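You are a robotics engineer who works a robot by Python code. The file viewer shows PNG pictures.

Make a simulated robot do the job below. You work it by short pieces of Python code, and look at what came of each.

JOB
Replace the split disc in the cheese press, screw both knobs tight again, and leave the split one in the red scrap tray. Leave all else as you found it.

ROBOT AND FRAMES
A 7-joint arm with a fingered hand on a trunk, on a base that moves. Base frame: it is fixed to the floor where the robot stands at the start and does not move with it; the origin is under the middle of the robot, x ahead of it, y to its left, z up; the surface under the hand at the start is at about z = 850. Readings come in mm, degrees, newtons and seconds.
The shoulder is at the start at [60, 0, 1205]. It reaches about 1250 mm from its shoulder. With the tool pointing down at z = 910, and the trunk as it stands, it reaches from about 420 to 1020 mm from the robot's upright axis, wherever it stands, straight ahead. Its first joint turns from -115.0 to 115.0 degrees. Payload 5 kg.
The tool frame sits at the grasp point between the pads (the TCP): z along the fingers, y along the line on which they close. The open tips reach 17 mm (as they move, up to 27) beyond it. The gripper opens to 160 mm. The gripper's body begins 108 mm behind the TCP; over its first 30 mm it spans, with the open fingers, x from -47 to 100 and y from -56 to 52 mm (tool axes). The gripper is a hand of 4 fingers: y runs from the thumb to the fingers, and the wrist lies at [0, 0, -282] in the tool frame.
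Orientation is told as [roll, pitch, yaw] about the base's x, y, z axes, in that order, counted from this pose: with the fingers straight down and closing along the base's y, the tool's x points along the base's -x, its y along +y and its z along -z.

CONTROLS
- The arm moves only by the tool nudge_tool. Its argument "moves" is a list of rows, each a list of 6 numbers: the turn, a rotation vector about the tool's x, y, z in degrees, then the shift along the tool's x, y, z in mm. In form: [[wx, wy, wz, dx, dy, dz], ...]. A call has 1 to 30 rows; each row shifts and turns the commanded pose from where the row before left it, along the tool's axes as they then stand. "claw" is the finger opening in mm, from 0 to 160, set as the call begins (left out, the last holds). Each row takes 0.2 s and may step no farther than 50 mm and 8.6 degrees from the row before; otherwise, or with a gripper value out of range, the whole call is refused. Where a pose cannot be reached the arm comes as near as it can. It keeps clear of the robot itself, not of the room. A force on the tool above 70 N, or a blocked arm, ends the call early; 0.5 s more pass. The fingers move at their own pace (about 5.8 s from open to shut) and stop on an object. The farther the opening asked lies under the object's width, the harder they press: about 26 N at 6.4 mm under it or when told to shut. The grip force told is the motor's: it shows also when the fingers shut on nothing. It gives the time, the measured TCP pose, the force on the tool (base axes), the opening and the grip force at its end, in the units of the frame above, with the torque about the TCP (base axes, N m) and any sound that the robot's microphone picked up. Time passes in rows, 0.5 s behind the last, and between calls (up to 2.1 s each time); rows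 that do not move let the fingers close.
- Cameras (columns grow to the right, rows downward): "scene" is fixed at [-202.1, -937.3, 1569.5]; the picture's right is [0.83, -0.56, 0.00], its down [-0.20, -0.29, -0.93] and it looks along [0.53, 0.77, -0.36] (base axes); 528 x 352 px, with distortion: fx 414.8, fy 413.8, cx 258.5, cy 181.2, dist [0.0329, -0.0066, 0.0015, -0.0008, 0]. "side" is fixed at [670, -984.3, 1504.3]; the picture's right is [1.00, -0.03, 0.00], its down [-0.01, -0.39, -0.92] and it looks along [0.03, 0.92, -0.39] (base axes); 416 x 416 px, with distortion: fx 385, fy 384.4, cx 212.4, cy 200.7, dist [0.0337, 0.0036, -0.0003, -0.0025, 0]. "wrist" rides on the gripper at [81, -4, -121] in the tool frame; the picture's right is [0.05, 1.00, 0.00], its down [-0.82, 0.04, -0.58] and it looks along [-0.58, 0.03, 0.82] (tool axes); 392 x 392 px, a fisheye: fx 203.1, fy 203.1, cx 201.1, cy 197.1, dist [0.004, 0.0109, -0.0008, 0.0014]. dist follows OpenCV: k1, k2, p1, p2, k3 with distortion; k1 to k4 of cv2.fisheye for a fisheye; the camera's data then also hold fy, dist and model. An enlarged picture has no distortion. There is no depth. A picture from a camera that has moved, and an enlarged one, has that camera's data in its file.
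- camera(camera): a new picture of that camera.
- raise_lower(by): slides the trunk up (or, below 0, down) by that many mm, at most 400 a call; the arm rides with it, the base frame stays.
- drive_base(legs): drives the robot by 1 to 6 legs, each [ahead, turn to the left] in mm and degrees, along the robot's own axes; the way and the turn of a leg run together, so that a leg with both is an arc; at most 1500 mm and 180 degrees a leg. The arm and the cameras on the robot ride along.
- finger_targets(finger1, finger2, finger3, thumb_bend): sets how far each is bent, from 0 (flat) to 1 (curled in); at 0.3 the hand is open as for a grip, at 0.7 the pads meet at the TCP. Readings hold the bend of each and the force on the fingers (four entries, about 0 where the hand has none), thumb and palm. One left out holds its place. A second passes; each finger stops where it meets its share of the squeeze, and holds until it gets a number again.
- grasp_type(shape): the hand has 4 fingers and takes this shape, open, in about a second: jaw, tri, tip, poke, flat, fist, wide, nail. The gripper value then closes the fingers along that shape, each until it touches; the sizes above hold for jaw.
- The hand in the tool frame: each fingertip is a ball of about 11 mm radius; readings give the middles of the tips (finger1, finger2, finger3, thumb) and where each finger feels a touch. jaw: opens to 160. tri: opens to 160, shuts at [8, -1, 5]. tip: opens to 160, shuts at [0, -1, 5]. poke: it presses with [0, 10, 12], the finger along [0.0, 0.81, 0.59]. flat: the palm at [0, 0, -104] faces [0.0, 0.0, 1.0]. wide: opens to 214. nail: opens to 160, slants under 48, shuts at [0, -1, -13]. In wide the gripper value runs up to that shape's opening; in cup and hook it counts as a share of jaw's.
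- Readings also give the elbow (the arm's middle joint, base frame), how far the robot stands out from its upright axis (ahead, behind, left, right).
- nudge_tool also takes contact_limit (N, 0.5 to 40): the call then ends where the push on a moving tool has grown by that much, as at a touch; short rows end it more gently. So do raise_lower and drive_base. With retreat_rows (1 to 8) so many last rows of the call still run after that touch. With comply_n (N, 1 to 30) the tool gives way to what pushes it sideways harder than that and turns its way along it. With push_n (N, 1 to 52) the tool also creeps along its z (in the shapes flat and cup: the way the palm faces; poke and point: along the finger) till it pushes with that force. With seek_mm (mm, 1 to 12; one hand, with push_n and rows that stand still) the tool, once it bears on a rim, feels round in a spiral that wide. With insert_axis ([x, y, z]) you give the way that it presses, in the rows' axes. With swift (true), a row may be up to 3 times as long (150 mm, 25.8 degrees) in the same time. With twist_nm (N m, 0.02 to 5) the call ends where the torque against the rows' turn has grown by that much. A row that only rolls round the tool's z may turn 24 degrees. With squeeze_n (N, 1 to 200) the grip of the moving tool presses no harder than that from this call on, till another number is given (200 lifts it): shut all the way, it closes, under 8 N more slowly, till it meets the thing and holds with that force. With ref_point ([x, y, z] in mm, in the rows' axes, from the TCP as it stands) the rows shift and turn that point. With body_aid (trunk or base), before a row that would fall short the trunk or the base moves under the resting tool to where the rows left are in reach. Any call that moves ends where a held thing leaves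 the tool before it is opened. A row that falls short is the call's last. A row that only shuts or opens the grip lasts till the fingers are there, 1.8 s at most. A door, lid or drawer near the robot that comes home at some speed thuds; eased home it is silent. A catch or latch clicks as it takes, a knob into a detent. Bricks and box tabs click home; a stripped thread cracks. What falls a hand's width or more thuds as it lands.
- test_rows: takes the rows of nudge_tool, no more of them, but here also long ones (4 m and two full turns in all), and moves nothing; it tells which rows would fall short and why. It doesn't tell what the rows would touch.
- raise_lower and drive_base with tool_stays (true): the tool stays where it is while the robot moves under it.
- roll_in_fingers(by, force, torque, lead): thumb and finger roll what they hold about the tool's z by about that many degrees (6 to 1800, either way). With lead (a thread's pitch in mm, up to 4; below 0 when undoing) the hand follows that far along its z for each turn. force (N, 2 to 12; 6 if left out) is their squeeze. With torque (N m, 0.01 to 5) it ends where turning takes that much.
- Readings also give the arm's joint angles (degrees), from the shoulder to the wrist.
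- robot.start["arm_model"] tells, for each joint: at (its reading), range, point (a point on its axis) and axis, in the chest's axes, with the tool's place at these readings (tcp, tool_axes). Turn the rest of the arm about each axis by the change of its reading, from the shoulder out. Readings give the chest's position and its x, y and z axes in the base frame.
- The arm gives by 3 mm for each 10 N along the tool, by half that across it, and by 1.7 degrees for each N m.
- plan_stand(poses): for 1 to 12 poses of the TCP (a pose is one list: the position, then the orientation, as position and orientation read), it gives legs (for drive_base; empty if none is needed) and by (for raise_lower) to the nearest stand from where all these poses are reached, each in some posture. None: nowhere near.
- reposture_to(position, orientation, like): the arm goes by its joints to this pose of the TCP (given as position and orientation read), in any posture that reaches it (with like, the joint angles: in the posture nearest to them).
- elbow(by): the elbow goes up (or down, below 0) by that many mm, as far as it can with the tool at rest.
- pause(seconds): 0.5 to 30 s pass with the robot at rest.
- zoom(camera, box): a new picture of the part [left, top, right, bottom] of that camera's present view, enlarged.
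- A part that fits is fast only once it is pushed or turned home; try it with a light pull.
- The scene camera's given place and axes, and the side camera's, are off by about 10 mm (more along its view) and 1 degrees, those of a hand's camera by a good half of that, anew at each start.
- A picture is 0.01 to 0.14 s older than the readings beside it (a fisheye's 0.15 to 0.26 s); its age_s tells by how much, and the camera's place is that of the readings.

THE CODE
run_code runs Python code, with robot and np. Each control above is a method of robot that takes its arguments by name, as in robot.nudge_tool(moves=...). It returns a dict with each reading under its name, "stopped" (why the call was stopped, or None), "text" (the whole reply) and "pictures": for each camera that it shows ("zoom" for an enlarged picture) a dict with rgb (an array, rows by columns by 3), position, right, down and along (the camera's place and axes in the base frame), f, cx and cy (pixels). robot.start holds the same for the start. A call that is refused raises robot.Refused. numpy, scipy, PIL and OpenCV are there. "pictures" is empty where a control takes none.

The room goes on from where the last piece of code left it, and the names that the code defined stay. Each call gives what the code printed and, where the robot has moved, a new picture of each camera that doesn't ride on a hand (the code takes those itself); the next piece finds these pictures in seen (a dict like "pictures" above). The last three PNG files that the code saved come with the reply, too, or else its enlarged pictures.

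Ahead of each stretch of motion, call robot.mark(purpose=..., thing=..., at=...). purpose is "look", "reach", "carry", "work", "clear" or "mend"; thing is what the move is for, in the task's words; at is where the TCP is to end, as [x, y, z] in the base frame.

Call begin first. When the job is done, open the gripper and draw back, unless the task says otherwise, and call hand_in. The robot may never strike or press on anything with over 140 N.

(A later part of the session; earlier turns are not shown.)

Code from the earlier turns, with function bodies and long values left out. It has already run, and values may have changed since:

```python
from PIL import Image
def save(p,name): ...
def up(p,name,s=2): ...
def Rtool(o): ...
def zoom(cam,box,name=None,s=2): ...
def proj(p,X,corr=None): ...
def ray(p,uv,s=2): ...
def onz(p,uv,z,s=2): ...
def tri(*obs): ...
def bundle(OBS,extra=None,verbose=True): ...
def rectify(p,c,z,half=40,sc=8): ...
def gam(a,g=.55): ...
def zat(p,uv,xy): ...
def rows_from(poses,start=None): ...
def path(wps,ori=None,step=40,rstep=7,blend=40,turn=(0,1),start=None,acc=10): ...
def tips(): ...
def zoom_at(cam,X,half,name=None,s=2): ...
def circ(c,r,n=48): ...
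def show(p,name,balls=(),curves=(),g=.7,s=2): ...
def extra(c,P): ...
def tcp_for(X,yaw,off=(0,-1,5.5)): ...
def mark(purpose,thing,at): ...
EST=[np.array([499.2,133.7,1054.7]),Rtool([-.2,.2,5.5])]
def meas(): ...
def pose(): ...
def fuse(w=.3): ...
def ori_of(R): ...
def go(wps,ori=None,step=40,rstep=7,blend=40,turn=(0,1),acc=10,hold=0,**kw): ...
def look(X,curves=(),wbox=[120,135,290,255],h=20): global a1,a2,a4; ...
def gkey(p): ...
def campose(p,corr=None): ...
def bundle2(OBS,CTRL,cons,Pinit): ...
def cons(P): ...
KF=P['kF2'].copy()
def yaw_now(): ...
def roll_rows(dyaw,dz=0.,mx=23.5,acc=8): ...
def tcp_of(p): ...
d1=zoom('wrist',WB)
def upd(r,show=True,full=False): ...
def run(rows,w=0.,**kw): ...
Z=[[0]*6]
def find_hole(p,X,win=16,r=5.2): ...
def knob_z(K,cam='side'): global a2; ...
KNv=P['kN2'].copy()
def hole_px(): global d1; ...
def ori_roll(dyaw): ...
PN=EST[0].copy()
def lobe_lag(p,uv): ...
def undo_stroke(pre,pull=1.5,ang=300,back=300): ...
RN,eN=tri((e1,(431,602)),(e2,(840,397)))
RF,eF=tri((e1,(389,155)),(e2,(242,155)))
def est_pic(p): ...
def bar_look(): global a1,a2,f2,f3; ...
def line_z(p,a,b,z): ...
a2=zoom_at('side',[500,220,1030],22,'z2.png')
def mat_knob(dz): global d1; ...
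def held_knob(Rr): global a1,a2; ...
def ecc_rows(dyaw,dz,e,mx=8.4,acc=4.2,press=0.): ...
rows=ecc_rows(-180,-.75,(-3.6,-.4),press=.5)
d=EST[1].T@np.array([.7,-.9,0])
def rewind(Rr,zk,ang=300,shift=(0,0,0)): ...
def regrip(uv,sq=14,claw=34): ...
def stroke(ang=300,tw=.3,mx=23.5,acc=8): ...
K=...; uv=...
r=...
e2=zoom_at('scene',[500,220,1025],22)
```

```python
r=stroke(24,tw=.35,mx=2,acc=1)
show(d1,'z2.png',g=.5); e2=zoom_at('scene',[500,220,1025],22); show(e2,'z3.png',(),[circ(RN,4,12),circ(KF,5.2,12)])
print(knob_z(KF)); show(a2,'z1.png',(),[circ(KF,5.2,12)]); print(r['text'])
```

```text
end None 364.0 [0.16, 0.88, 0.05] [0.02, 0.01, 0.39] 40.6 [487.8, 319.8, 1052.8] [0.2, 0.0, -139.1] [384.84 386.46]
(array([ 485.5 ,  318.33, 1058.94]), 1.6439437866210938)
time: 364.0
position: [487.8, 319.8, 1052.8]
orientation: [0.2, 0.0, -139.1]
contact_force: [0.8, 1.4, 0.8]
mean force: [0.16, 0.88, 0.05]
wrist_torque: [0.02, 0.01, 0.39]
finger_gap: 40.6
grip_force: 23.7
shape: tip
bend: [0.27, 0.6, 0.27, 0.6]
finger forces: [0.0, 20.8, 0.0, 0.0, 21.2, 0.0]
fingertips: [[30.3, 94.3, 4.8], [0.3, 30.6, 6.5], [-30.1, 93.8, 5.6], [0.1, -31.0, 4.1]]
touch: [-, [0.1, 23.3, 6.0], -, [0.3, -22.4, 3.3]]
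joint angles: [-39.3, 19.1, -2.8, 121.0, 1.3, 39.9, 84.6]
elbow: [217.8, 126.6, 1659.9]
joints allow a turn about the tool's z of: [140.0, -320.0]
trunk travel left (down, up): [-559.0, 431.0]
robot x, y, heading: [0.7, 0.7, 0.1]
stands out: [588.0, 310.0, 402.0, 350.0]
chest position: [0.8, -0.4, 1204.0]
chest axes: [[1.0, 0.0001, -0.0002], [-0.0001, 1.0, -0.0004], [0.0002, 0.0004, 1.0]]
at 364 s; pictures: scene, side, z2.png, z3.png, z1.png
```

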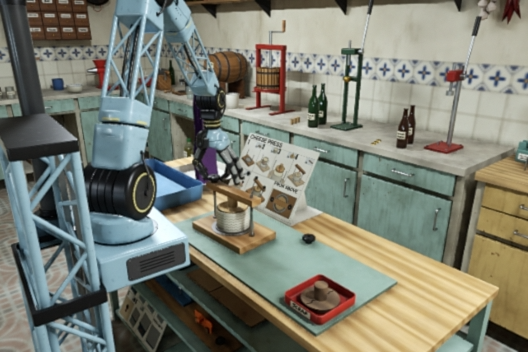

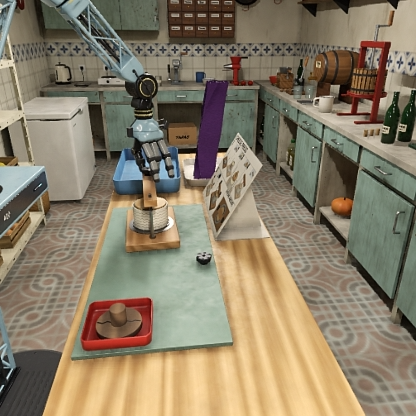

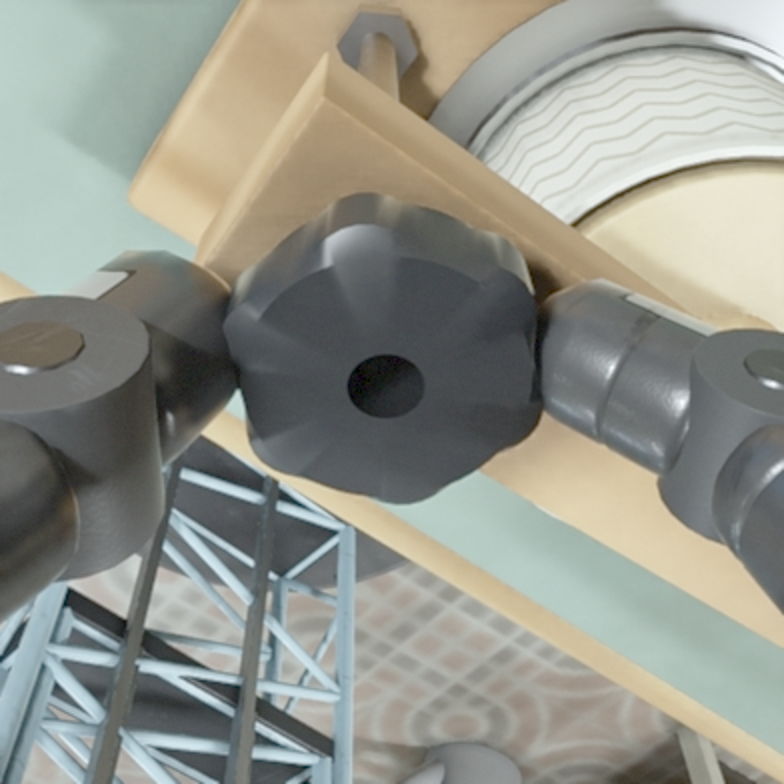

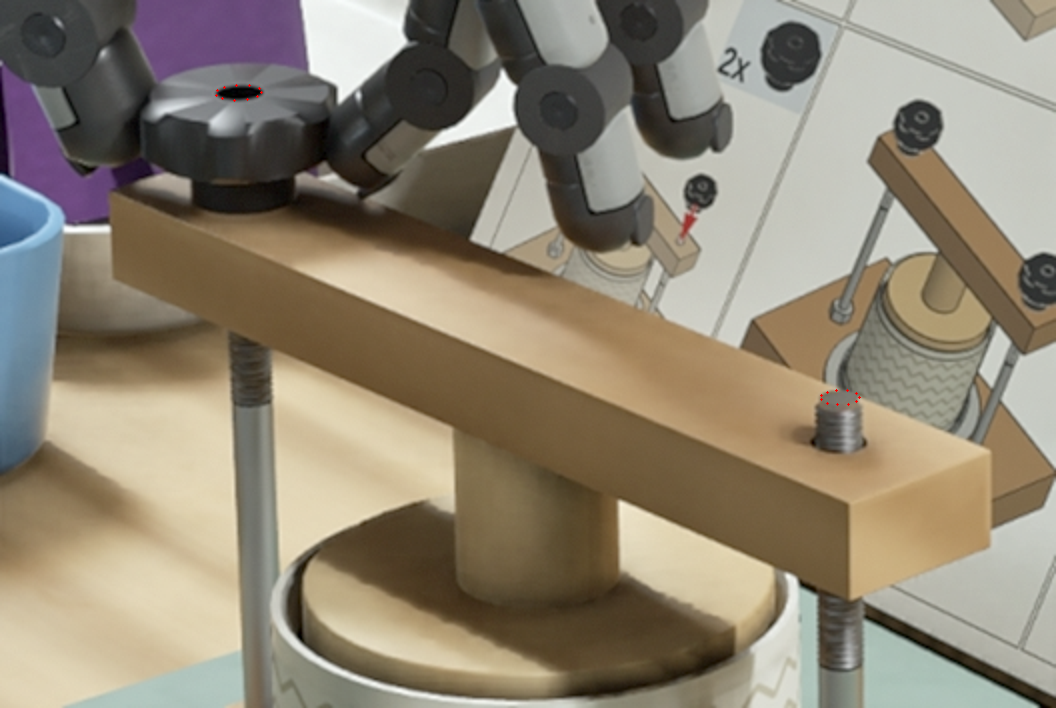

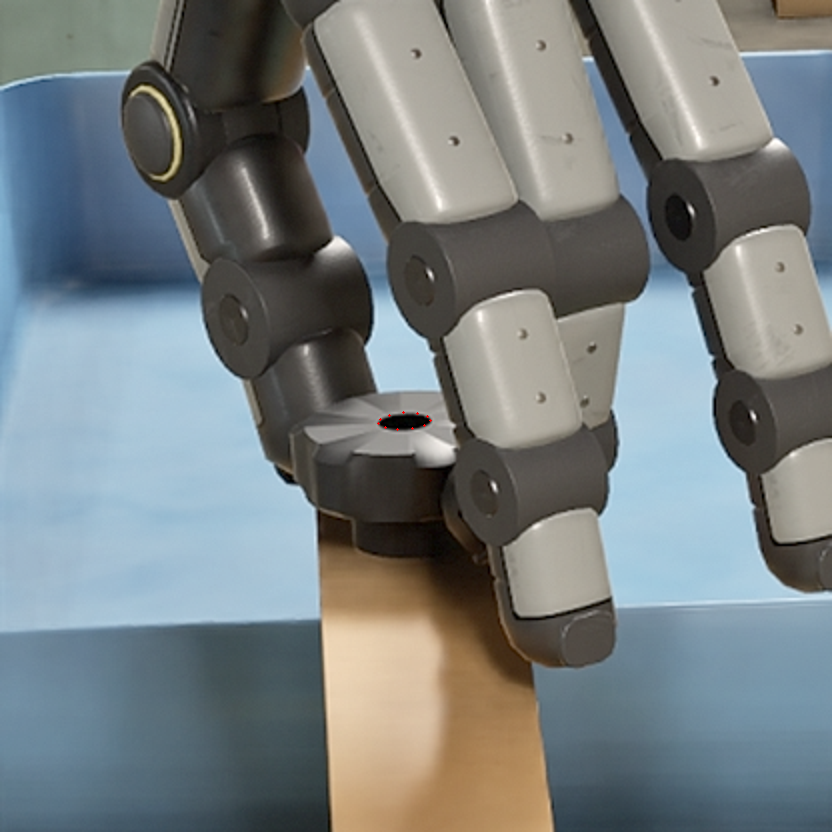

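```python
r=stroke(12,tw=.2,mx=1.5,acc=1)
show(d1,'z2.png',g=.5); e2=zoom_at('scene',[500,220,1025],22); show(e2,'z3.png',(),[circ(RN,4,12),circ(KF,5.2,12)])
print({k:r[k] for k in r if k not in robot.start})
```

```text
end stopped in row 6: the torque grew by the amount asked; the commanded pose is now the measured one 366.2 [-1.4, 1.1, 0.1] [-0.03, -0.02, 0.39] 40.5 [487.4, 319.6, 1053.2] [0.3, -0.1, -145.1] [385.72 381.65]
{'touch': [None, [0.1, 23.0, 5.6], None, [1.0, -21.4, 4.1]], "joints allow a turn about the tool's z of": [140.0, -320.0], 'stopped in row 6': 'the torque grew by the amount asked; the commanded pose is now the measured one'}
at 366 s; pictures: scene, side, z2.png, z3.png
```

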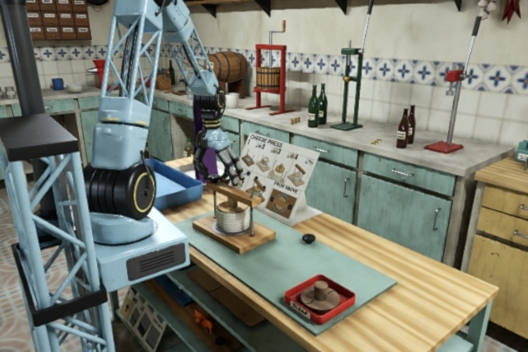

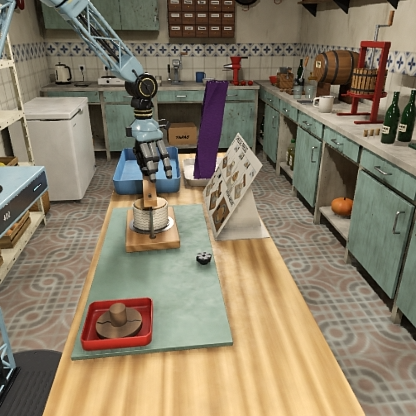

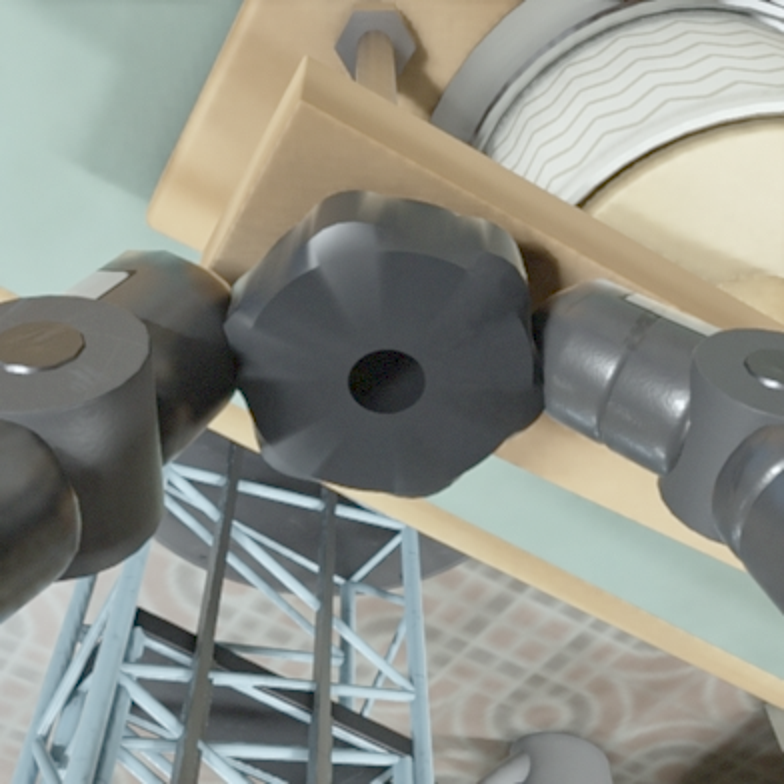

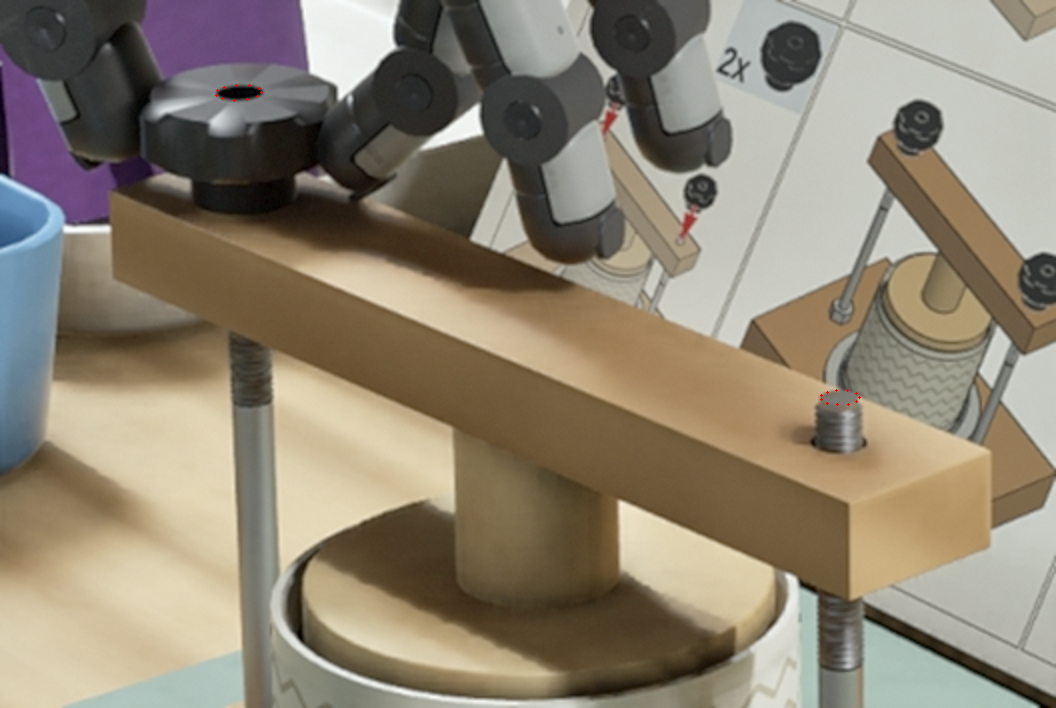

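```python
EST[0]=np.array([486.2,318.9,1054.6]); EST[1]=Rtool([.2,-.05,-145.2])
X=np.array([PN[0],PN[1],888.]); s2=zoom_at('side',X,20); s1_=zoom_at('scene',X,16); KM,e=tri((s2,find_hole(s2,X,20)[0]),(s1_,find_hole(s1_,X,20)[0])); print(KM,e)
mark('clear','far knob',[486,319,1110])
run(Z*4,claw=62,show=False)
g=np.array([KM[0],KM[1],885.6]); mark('reach','near knob',g)
r=go([[486.2,318.9,1122],[610,90,1118],[g[0],g[1],1040],g+[0,0,3]],[0,0,-46],step=34,rstep=8,blend=[45,70,80],turn=(.12,.9),acc=7,hold=3)
Y,q=mat_knob(0); show(d1,'z1.png',g=.5); Image.fromarray(gam(rectify(q,Y,Y[2],32))).save('z2.png'); print(tcp_of(d1)[0])
a2=zoom_at('side',PN,24,'z3.png')
```

```text
[677.     9.28 888.43] [0.04, 0.04]
stopped: None | time=373.5 position=[673.9, 6.5, 888.1] orientation=[0.0, -0.1, -46.6] mean force=[0.19, -0.58, -0.4] wrist_torque=[-0.02, -0.03, 0.0] finger_gap=62.4 grip_force=0.2 finger forces=[0.0, 0.0, 0.0, 0.0, 0.0, 0.0] fingertips=[[29.8, 124.4, -13.4], [0.6, 42.1, 6.1], [-29.2, 124.1, -15.7], [0.6, -43.8, 4.8]] joint angles=[2.7, 40.6, 4.4, 111.2, -6.3, 28.4, -37.3]
   extra: {"joints allow a turn about the tool's z of": [270.0, -180.0]}
   est [677.     9.3  888.59] [  0.   0. -46.]
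[425.69 366.45] 1.5046638250350952 offset [5.27 3.72 0.  ]
[673.01   5.43 888.95]
at 374 s; pictures: scene, side, z1.png, z2.png, z3.png
```

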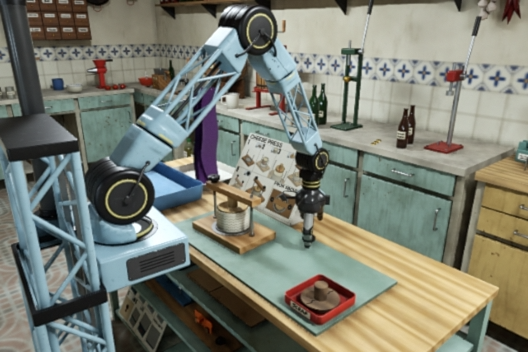

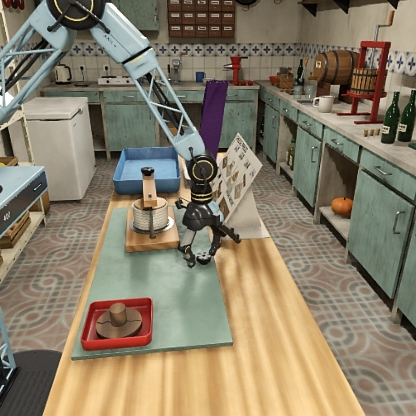

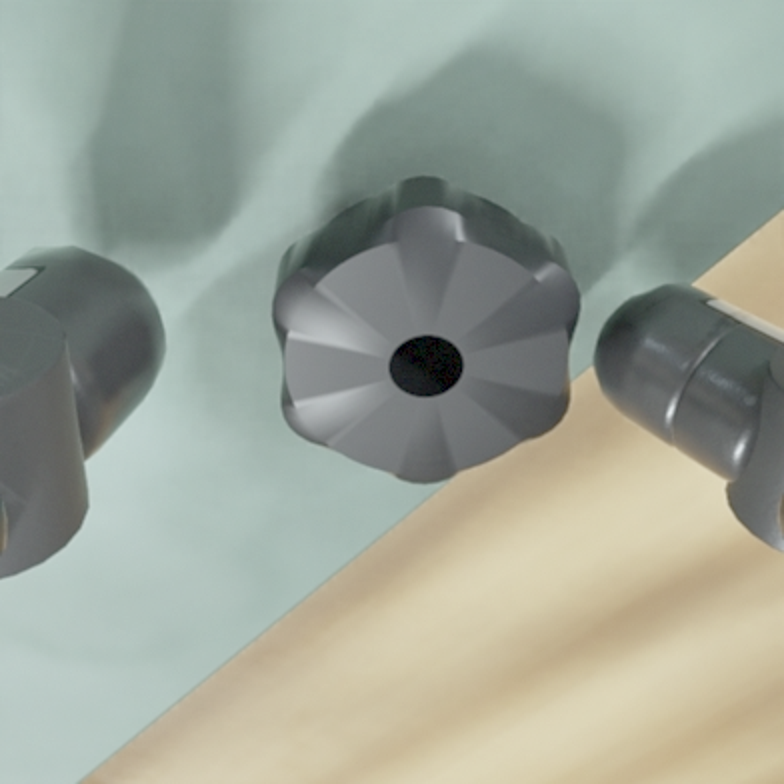

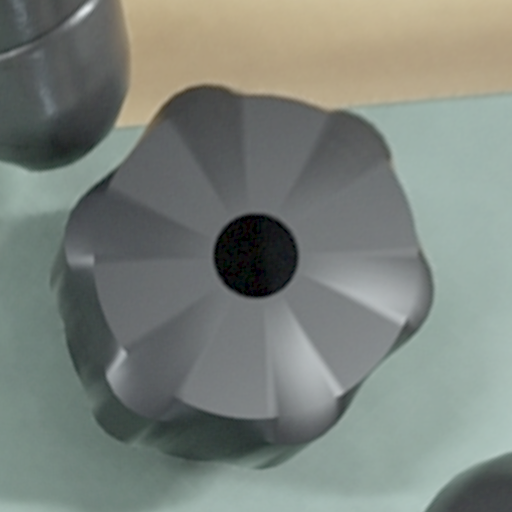

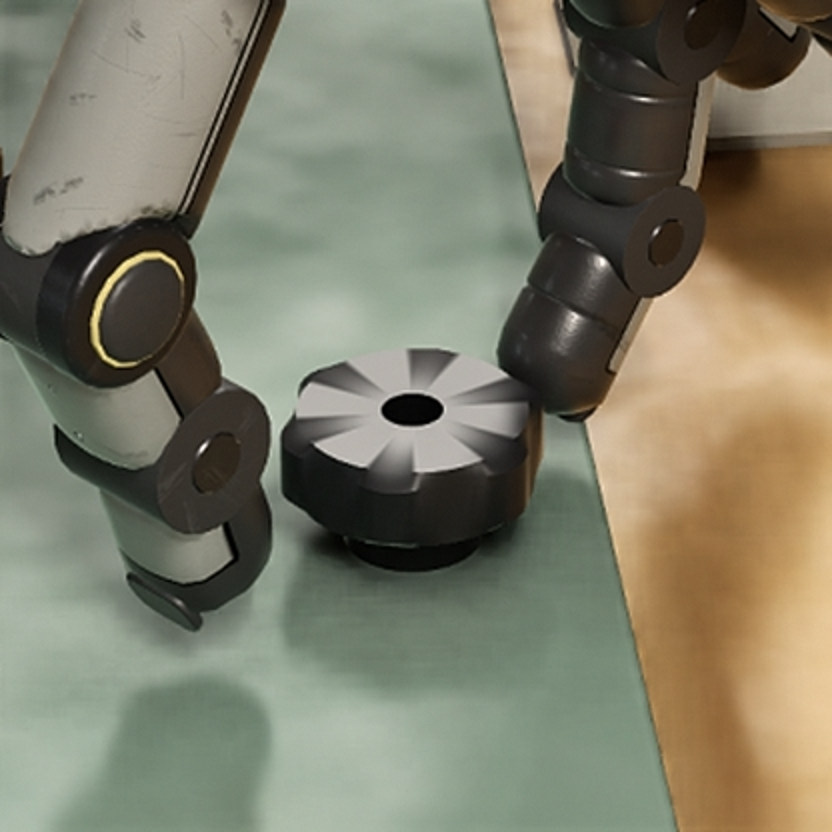

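```python
go([EST[0]+[5.0,4.0,-3]],None,step=5,acc=4,show=False)
r=run(Z*6,claw=34,squeeze_n=14); print(hole_px())
EST[0]=np.array([KM[0],KM[1]+.8,885.4]); EST[1]=Rtool([0,-.05,-46.55])
mark('carry','near knob',[RN[0],RN[1],1062])
p0=EST[0].copy()
r=go([[p0[0],p0[1],1112],[RN[0],RN[1],1120],[RN[0],RN[1],1072]],[0,0,93],step=24,rstep=8.4,blend=[90,40],turn=(.07,.95),acc=6,hold=3)
K=held_knob(RN)
```

```text
stopped: None | time=376.2 position=[678.4, 11.3, 884.7] orientation=[-0.1, -0.1, -46.6] mean force=[-0.24, -0.11, -0.09] wrist_torque=[-0.02, -0.01, 0.03] finger_gap=42.7 grip_force=14.3 finger forces=[0.1, 11.8, 0.0, 0.1, 11.9, 0.0] fingertips=[[29.4, 103.7, 0.4], [-0.3, 30.6, 6.5], [-29.9, 99.3, 2.9], [-0.1, -33.2, 3.8]] joint angles=[2.3, 41.2, 4.3, 110.5, -6.3, 28.5, -36.9]
   extra: {'touch': [None, [1.6, 23.5, 5.9], None, [-2.3, -23.7, 3.9]], "joints allow a turn about the tool's z of": [270.0, -180.0]}
   est [682.    13.3  885.59] [  0.   0. -46.]
(array([379.8 , 380.26]), 1.6, array([678.39,   9.72, 886.44]))
stopped: None | time=381.3 position=[516.7, 121.3, 1072.0] orientation=[0.0, 0.1, 93.0] mean force=[0.21, 0.06, -0.73] wrist_torque=[0.02, -0.01, 0.01] finger_gap=42.7 grip_force=14.2 finger forces=[0.1, 11.8, 0.0, 0.0, 11.9, 0.1] fingertips=[[30.1, 100.5, 2.9], [-0.3, 30.6, 6.5], [-29.9, 99.3, 2.9], [-0.1, -33.2, 3.8]] joint angles=[25.3, 16.5, 45.1, 128.6, -18.1, 41.0, -150.5]
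   extra: {'touch': [None, [1.6, 22.8, 5.8], None, [-3.1, -22.5, 4.8]], "joints allow a turn about the tool's z of": [350.0, -70.0]}
   est [ 514.88  119.83 1072.  ] [-0.   -0.01 93.  ]
knob top [ 515.62  119.83 1075.06] [0.04, 0.04] 1.2 1.73 vs rod [ 0.75  0.01 31.02]
(array([380.11, 380.28]), 1.62)
at 381 s; pictures: scene, side, z1.png, z2.png, z3.png
```

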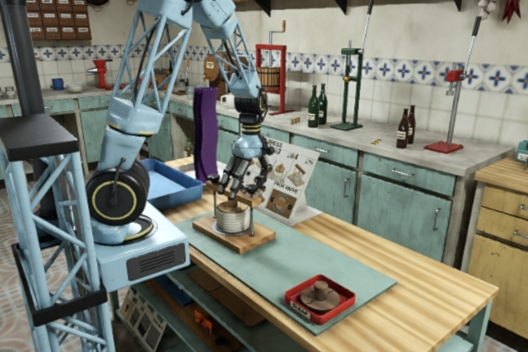

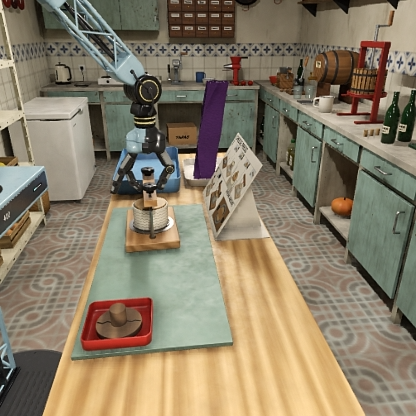

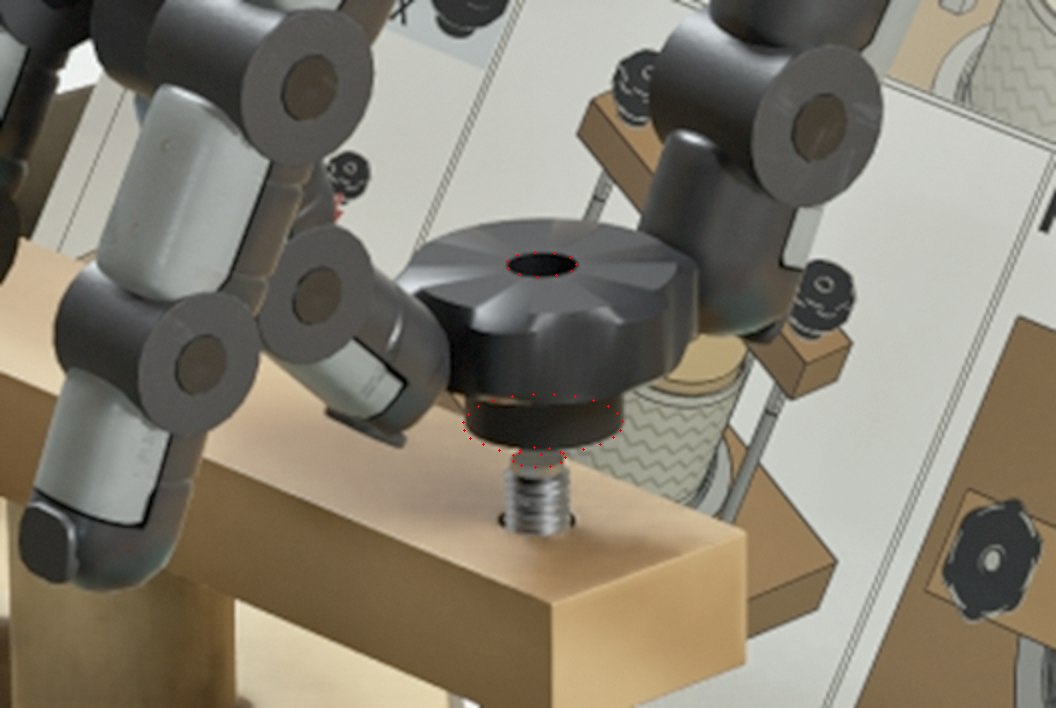

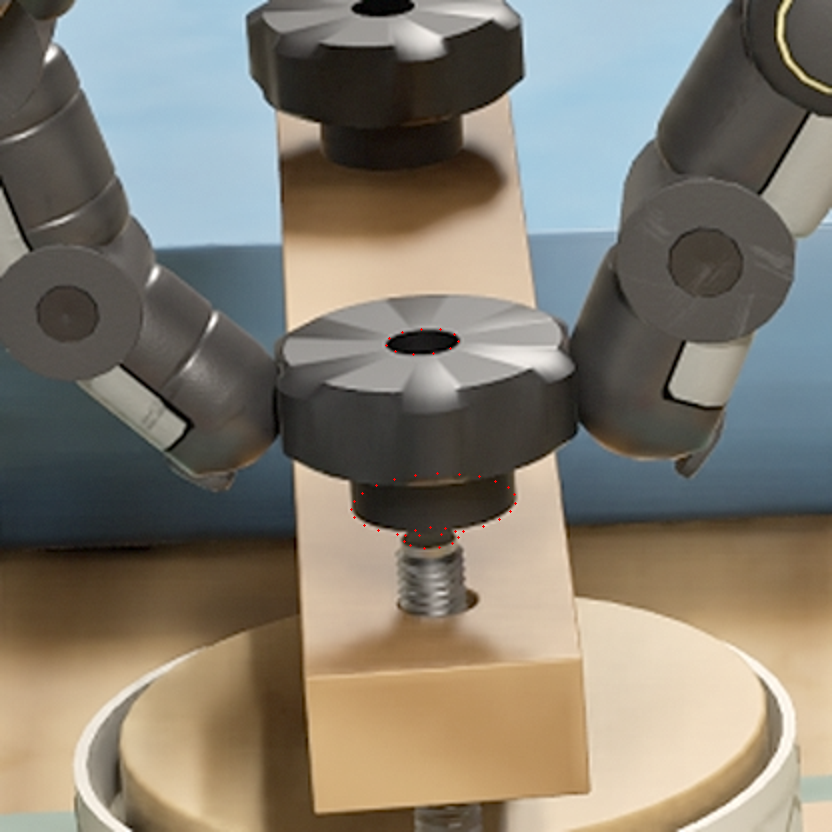

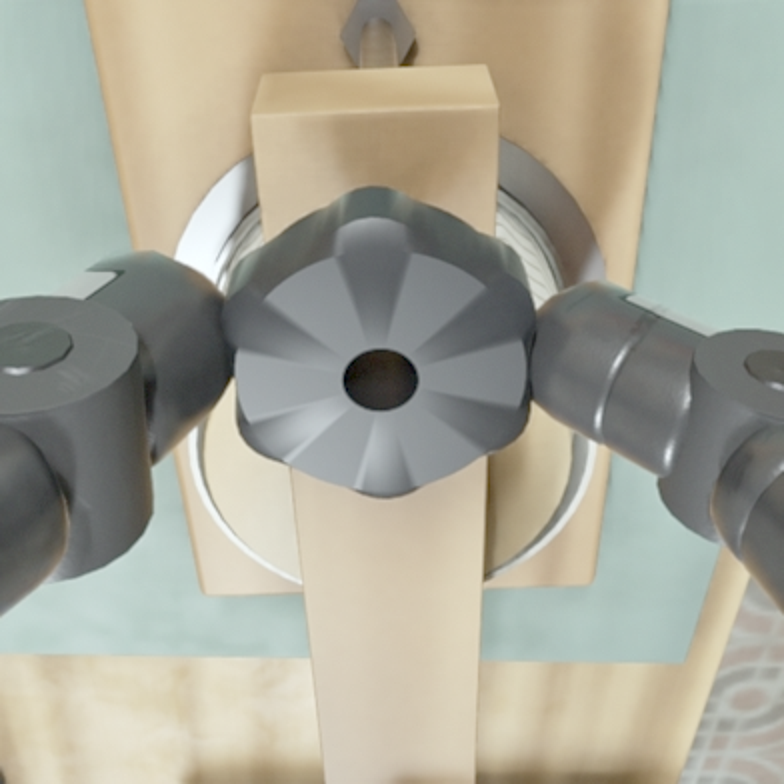

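```python
p0,R=pose(); off=np.array([-.9,.2,0])
rows=rows_from([(p0+off+[0,0,-d],R) for d in (2,4,5,6,7,8,9,10,11,12,13)])
r=run(rows,contact_limit=3); EST[1]=R; EST[0]=np.r_[RN[:2],1062.]
K=held_knob(RN)
if abs(K[2]-1065)<.7 and np.linalg.norm((K-RN)[:2])<1.5:
    mark('work','near knob',[RN[0],RN[1],1056])
    rows=roll_rows(-180,dz=-.75,mx=15,acc=5); rows[0][5]+=1.5
    r=run(rows+Z*3,twist_nm=.25)
    print(hole_px()[:2]); print(knob_z(np.r_[KNv[:2],1064.3])); show(a2,'z2.png',(),[circ(KF,5.2,12)]); show(d1,'z3.png',g=.5)
```

```text
stopped: stopped in row 11: the force on the tool changed by as much as was asked; the commanded pose now lies on the row's line, as far along as the tool got | time=384.0 position=[516.0, 121.2, 1060.9] orientation=[0.0, 0.1, 93.0] wrist_torque=[-0.01, -0.01, 0.02] finger_gap=42.5 grip_force=13.8 finger forces=[0.0, 12.4, 0.1, 0.0, 12.1, 0.1] fingertips=[[30.1, 100.5, 2.9], [-0.3, 30.6, 6.5], [-29.9, 99.3, 2.9], [-0.1, -33.2, 3.8]] joint angles=[24.4, 17.5, 44.4, 129.1, -19.3, 39.9, -149.3] contact_force=[-0.6, -0.1, 1.3]
   extra: {'touch': [None, [1.0, 22.6, 5.6], None, [-1.7, -23.2, 3.4]], "joints allow a turn about the tool's z of": [360.0, -70.0], 'stopped in row 11': "the force on the tool changed by as much as was asked; the commanded pose now lies on the row's line, as far along as the tool got"}
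   est [ 516.   121.2 1060.9] [ 0.   0.1 93. ]
knob top [ 514.47  119.87 1065.13] [0.05, 0.05] 1.2 1.8 vs rod [-0.41  0.06 21.09]
(array([381.47, 380.12]), 1.73)
stopped: None | time=387.5 position=[515.8, 121.0, 1060.1] orientation=[0.4, 0.1, -87.3] mean force=[0.03, 1.85, 5.11] wrist_torque=[0.02, 0.0, 0.02] finger_gap=42.1 grip_force=14.2 finger forces=[0.1, 12.5, 0.1, 0.0, 12.9, 0.1] fingertips=[[30.1, 100.5, 2.9], [-0.3, 30.6, 6.5], [-29.9, 99.3, 2.9], [-0.1, -33.2, 3.8]] joint angles=[-7.4, 13.2, 8.4, 129.4, -3.3, 37.3, 15.4]
   extra: {'touch': [None, [0.1, 23.0, 5.8], None, [-1.0, -23.0, 3.7]], "joints allow a turn about the tool's z of": [220.0, -250.0]}
   est [ 514.88  119.82 1059.75] [  0.     0.01 -87.  ]
(array([382.37, 381.26]), 1.91)
(array([ 514.39,  120.62, 1063.99]), 1.752260684967041)
at 388 s; pictures: scene, side, z1.png, z2.png, z3.png
```

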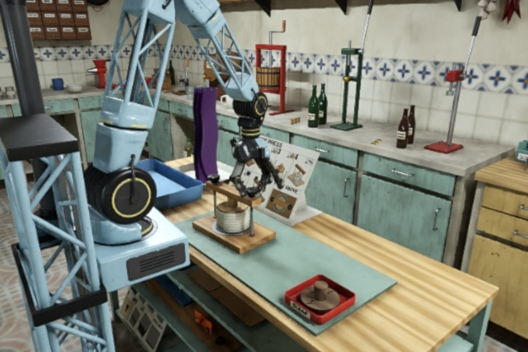

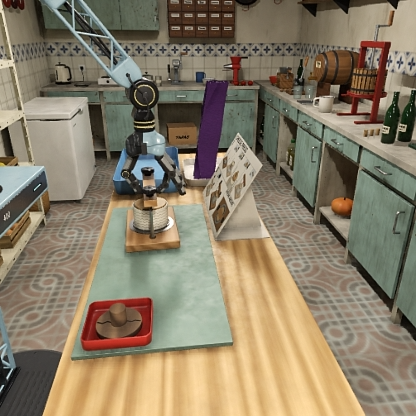

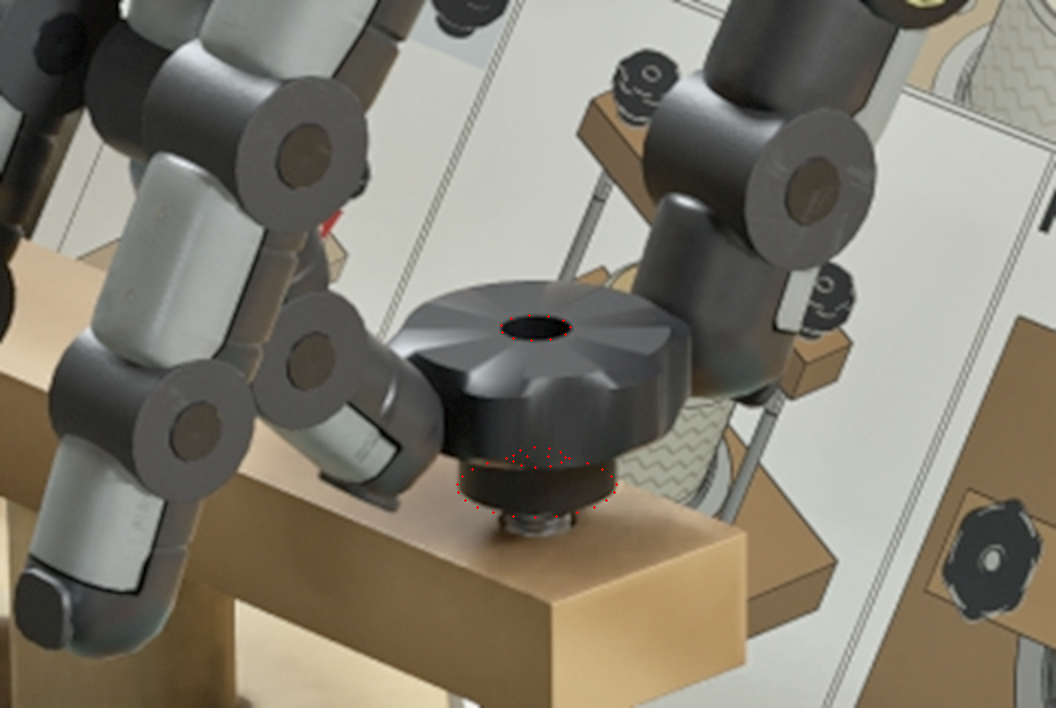

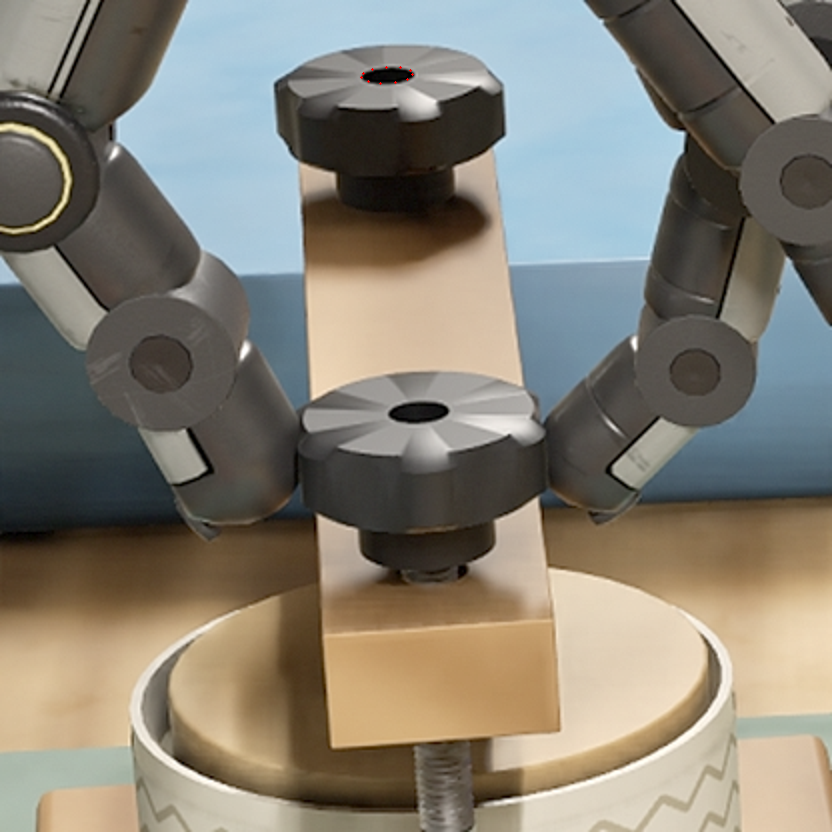

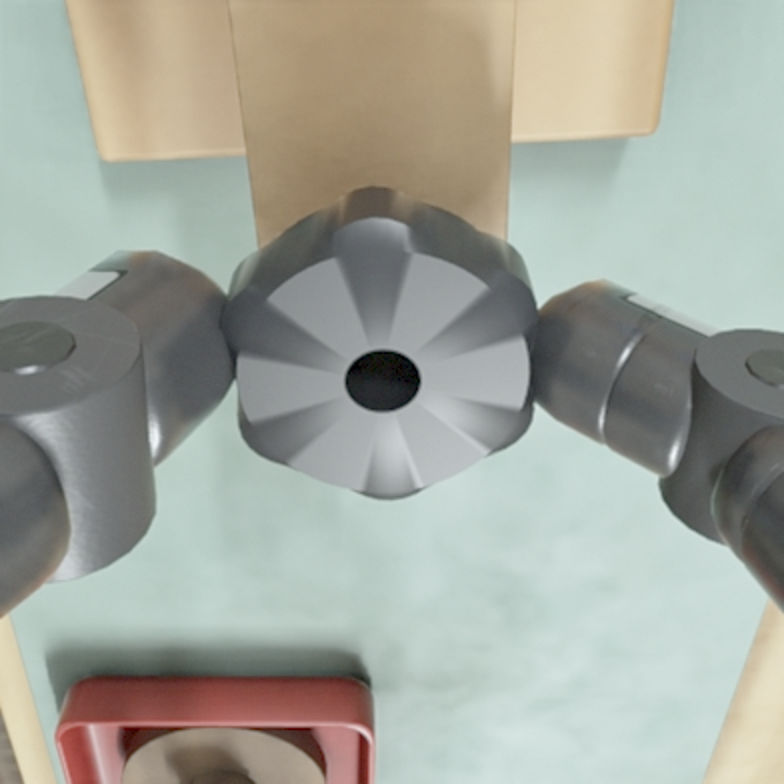

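```python
r=run(roll_rows(-120,dz=-.5+1.5)+Z*2,twist_nm=.25)
RN2=np.array([514.47,119.87,1044.05])
K,uv=rewind(RN2,1063.85)
for i in range(3):
    assert abs(K[2]-(1063.85-1.25*i))<.6 and abs(K[0]-RN2[0])<1.5
    regrip(uv); r=stroke()
    if r['stopped'] or np.hypot(*r['mean force'][:2])>5: break
    K,uv=rewind(RN2,K[2]-1.25)
show(a2,'z1.png',(),[circ(KF,5.2,12)]); show(d1,'z2.png',g=.5)
```

```text
stopped: None | time=389.6 position=[515.8, 120.6, 1060.1] orientation=[-0.1, 0.0, 152.6] mean force=[2.4, -1.87, -0.27] wrist_torque=[-0.06, 0.01, 0.06] finger_gap=42.1 grip_force=14.0 finger forces=[0.1, 12.4, 0.0, 0.0, 12.2, 0.1] fingertips=[[30.1, 100.5, 2.9], [-0.3, 30.6, 6.5], [-29.9, 99.3, 2.9], [-0.1, -33.2, 3.8]] joint angles=[-26.7, 13.4, -12.9, 129.3, 4.8, 37.6, 127.5]
   extra: {'touch': [None, [0.8, 23.3, 6.3], None, [-0.5, -23.0, 4.0]], "joints allow a turn about the tool's z of": [100.0, -360.0]}
   est [ 514.88  119.82 1060.75] [ -0.01  -0.   153.  ]
back [516.7, 120.7, 1058.0] -149.7 [382.84 377.1 ] 1.75 knob [ 514.49  119.87 1063.82] 1.75
grip 42.9 14.4 [-0.58, -0.14, 0.1] -0.01 0.15
end None 401.0 [2.22, -0.23, 0.29] [-0.04, 0.0, 0.06] 41.9 [516.2, 121.7, 1058.7] [-0.2, -0.2, 152.8] [380.8  382.39]
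back [515.8, 120.4, 1059.5] -150.3 [383.4  376.03] 1.76 knob [ 514.45  119.87 1062.58] 1.74
grip 41.6 14.1 [1.23, -0.7, 0.32] 0.1 0.2
end None 412.4 [1.5, 1.96, 0.43] [-0.03, 0.01, 0.02] 41.4 [517.3, 121.4, 1055.3] [0.1, 0.2, 152.6] [380.08 383.35]
back [516.0, 121.6, 1057.7] -149.6 [377.91 378.54] 1.77 knob [ 514.41  119.86 1061.3 ] 1.74
grip 40.5 13.7 [0.48, 0.08, -0.19] -0.15 -0.26
end None 423.7 [1.86, -1.66, 0.33] [-0.03, -0.04, 0.01] 40.3 [515.4, 121.4, 1056.1] [0.3, 0.1, 152.8] [382.36 376.81]
back [516.0, 121.9, 1055.4] -149.8 [383.   375.69] 1.74 knob [ 514.39  119.86 1060.06] 1.79
at 429 s; pictures: scene, side, z1.png, z2.png
```

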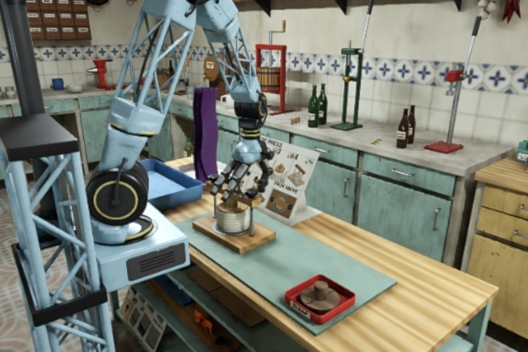

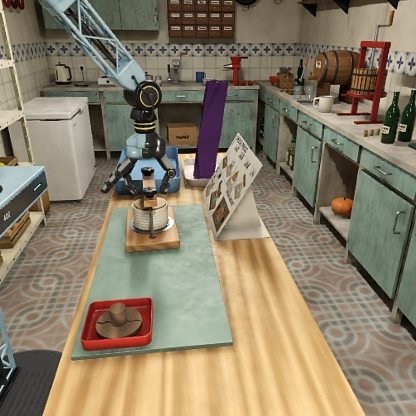

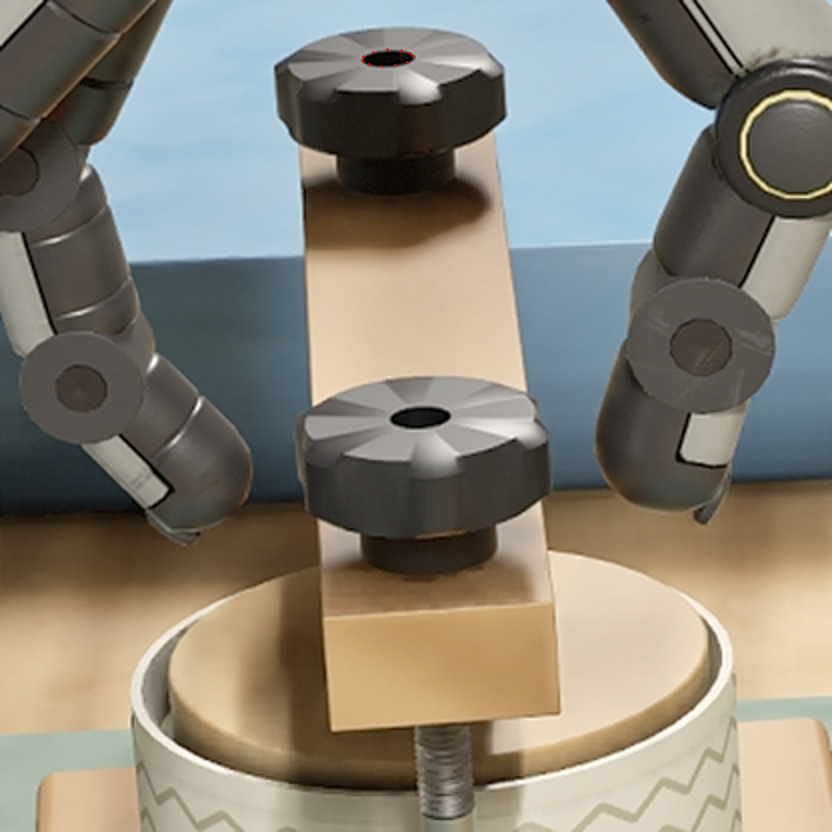

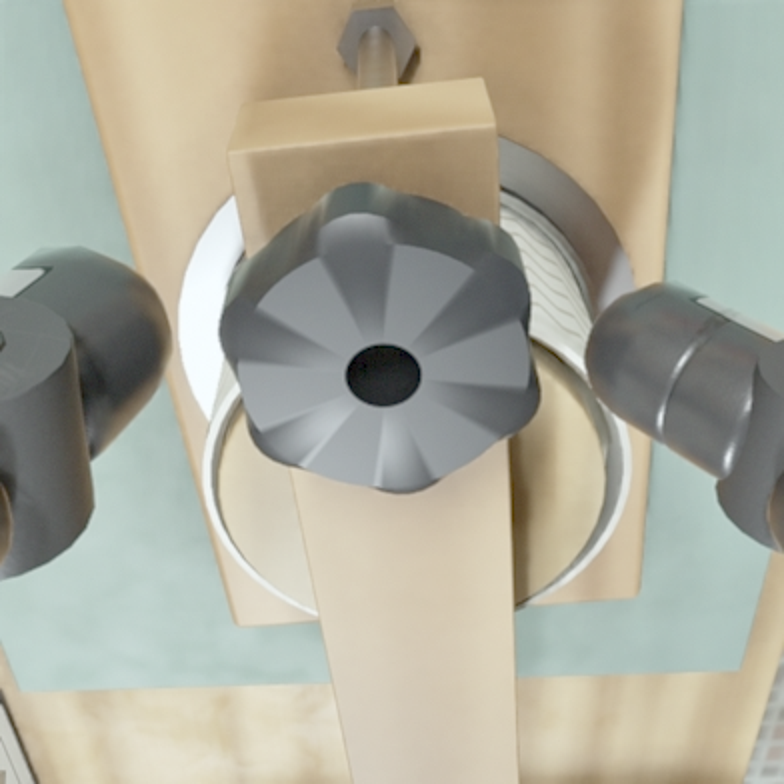

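```python
r=run([[0,0,-8.4,.1,.2,0]]+Z*4,claw=32,squeeze_n=24,show=False); print(r['finger_gap'],r['grip_force'],r['mean force'])
r=stroke(210,tw=.25,mx=18,acc=6)
if not r['stopped']: r=stroke(60,tw=.52,mx=2.4,acc=2)
show(d1,'z2.png',g=.5); e2=zoom_at('scene',[500,220,1025],22); show(e2,'z3.png',(),[circ(KF,5.2,12)])
print(knob_z(np.r_[RN2[:2],1059])); show(a2,'z1.png',(),[circ(KF,5.2,12)]); print({k:r[k] for k in r if k not in robot.start})
```

```text
41.4 24.2 [-0.56, -0.15, 0.01]
end None 434.3 [-0.33, -0.24, 0.11] [-0.01, -0.03, 0.0] 40.8 [516.7, 121.4, 1054.9] [0.2, 0.1, -108.4] [380.77 381.15]
end stopped in row 24: the torque grew by the amount asked; the commanded pose is now the measured one 441.4 [-0.1, 0.2, -1.2] [0.05, -0.02, 0.31] 39.6 [516.9, 121.6, 1055.1] [0.3, 0.1, -159.4] [381.74 381.51]
(array([ 516.15,  120.1 , 1061.89]), 0.14875221252441406)
{'touch': [None, [-0.2, 22.4, 5.7], None, [-0.4, -21.9, 3.9]], "joints allow a turn about the tool's z of": [150.0, -320.0], 'stopped in row 24': 'the torque grew by the amount asked; the commanded pose is now the measured one'}
at 441 s; pictures: scene, side, z2.png, z3.png, z1.png
```

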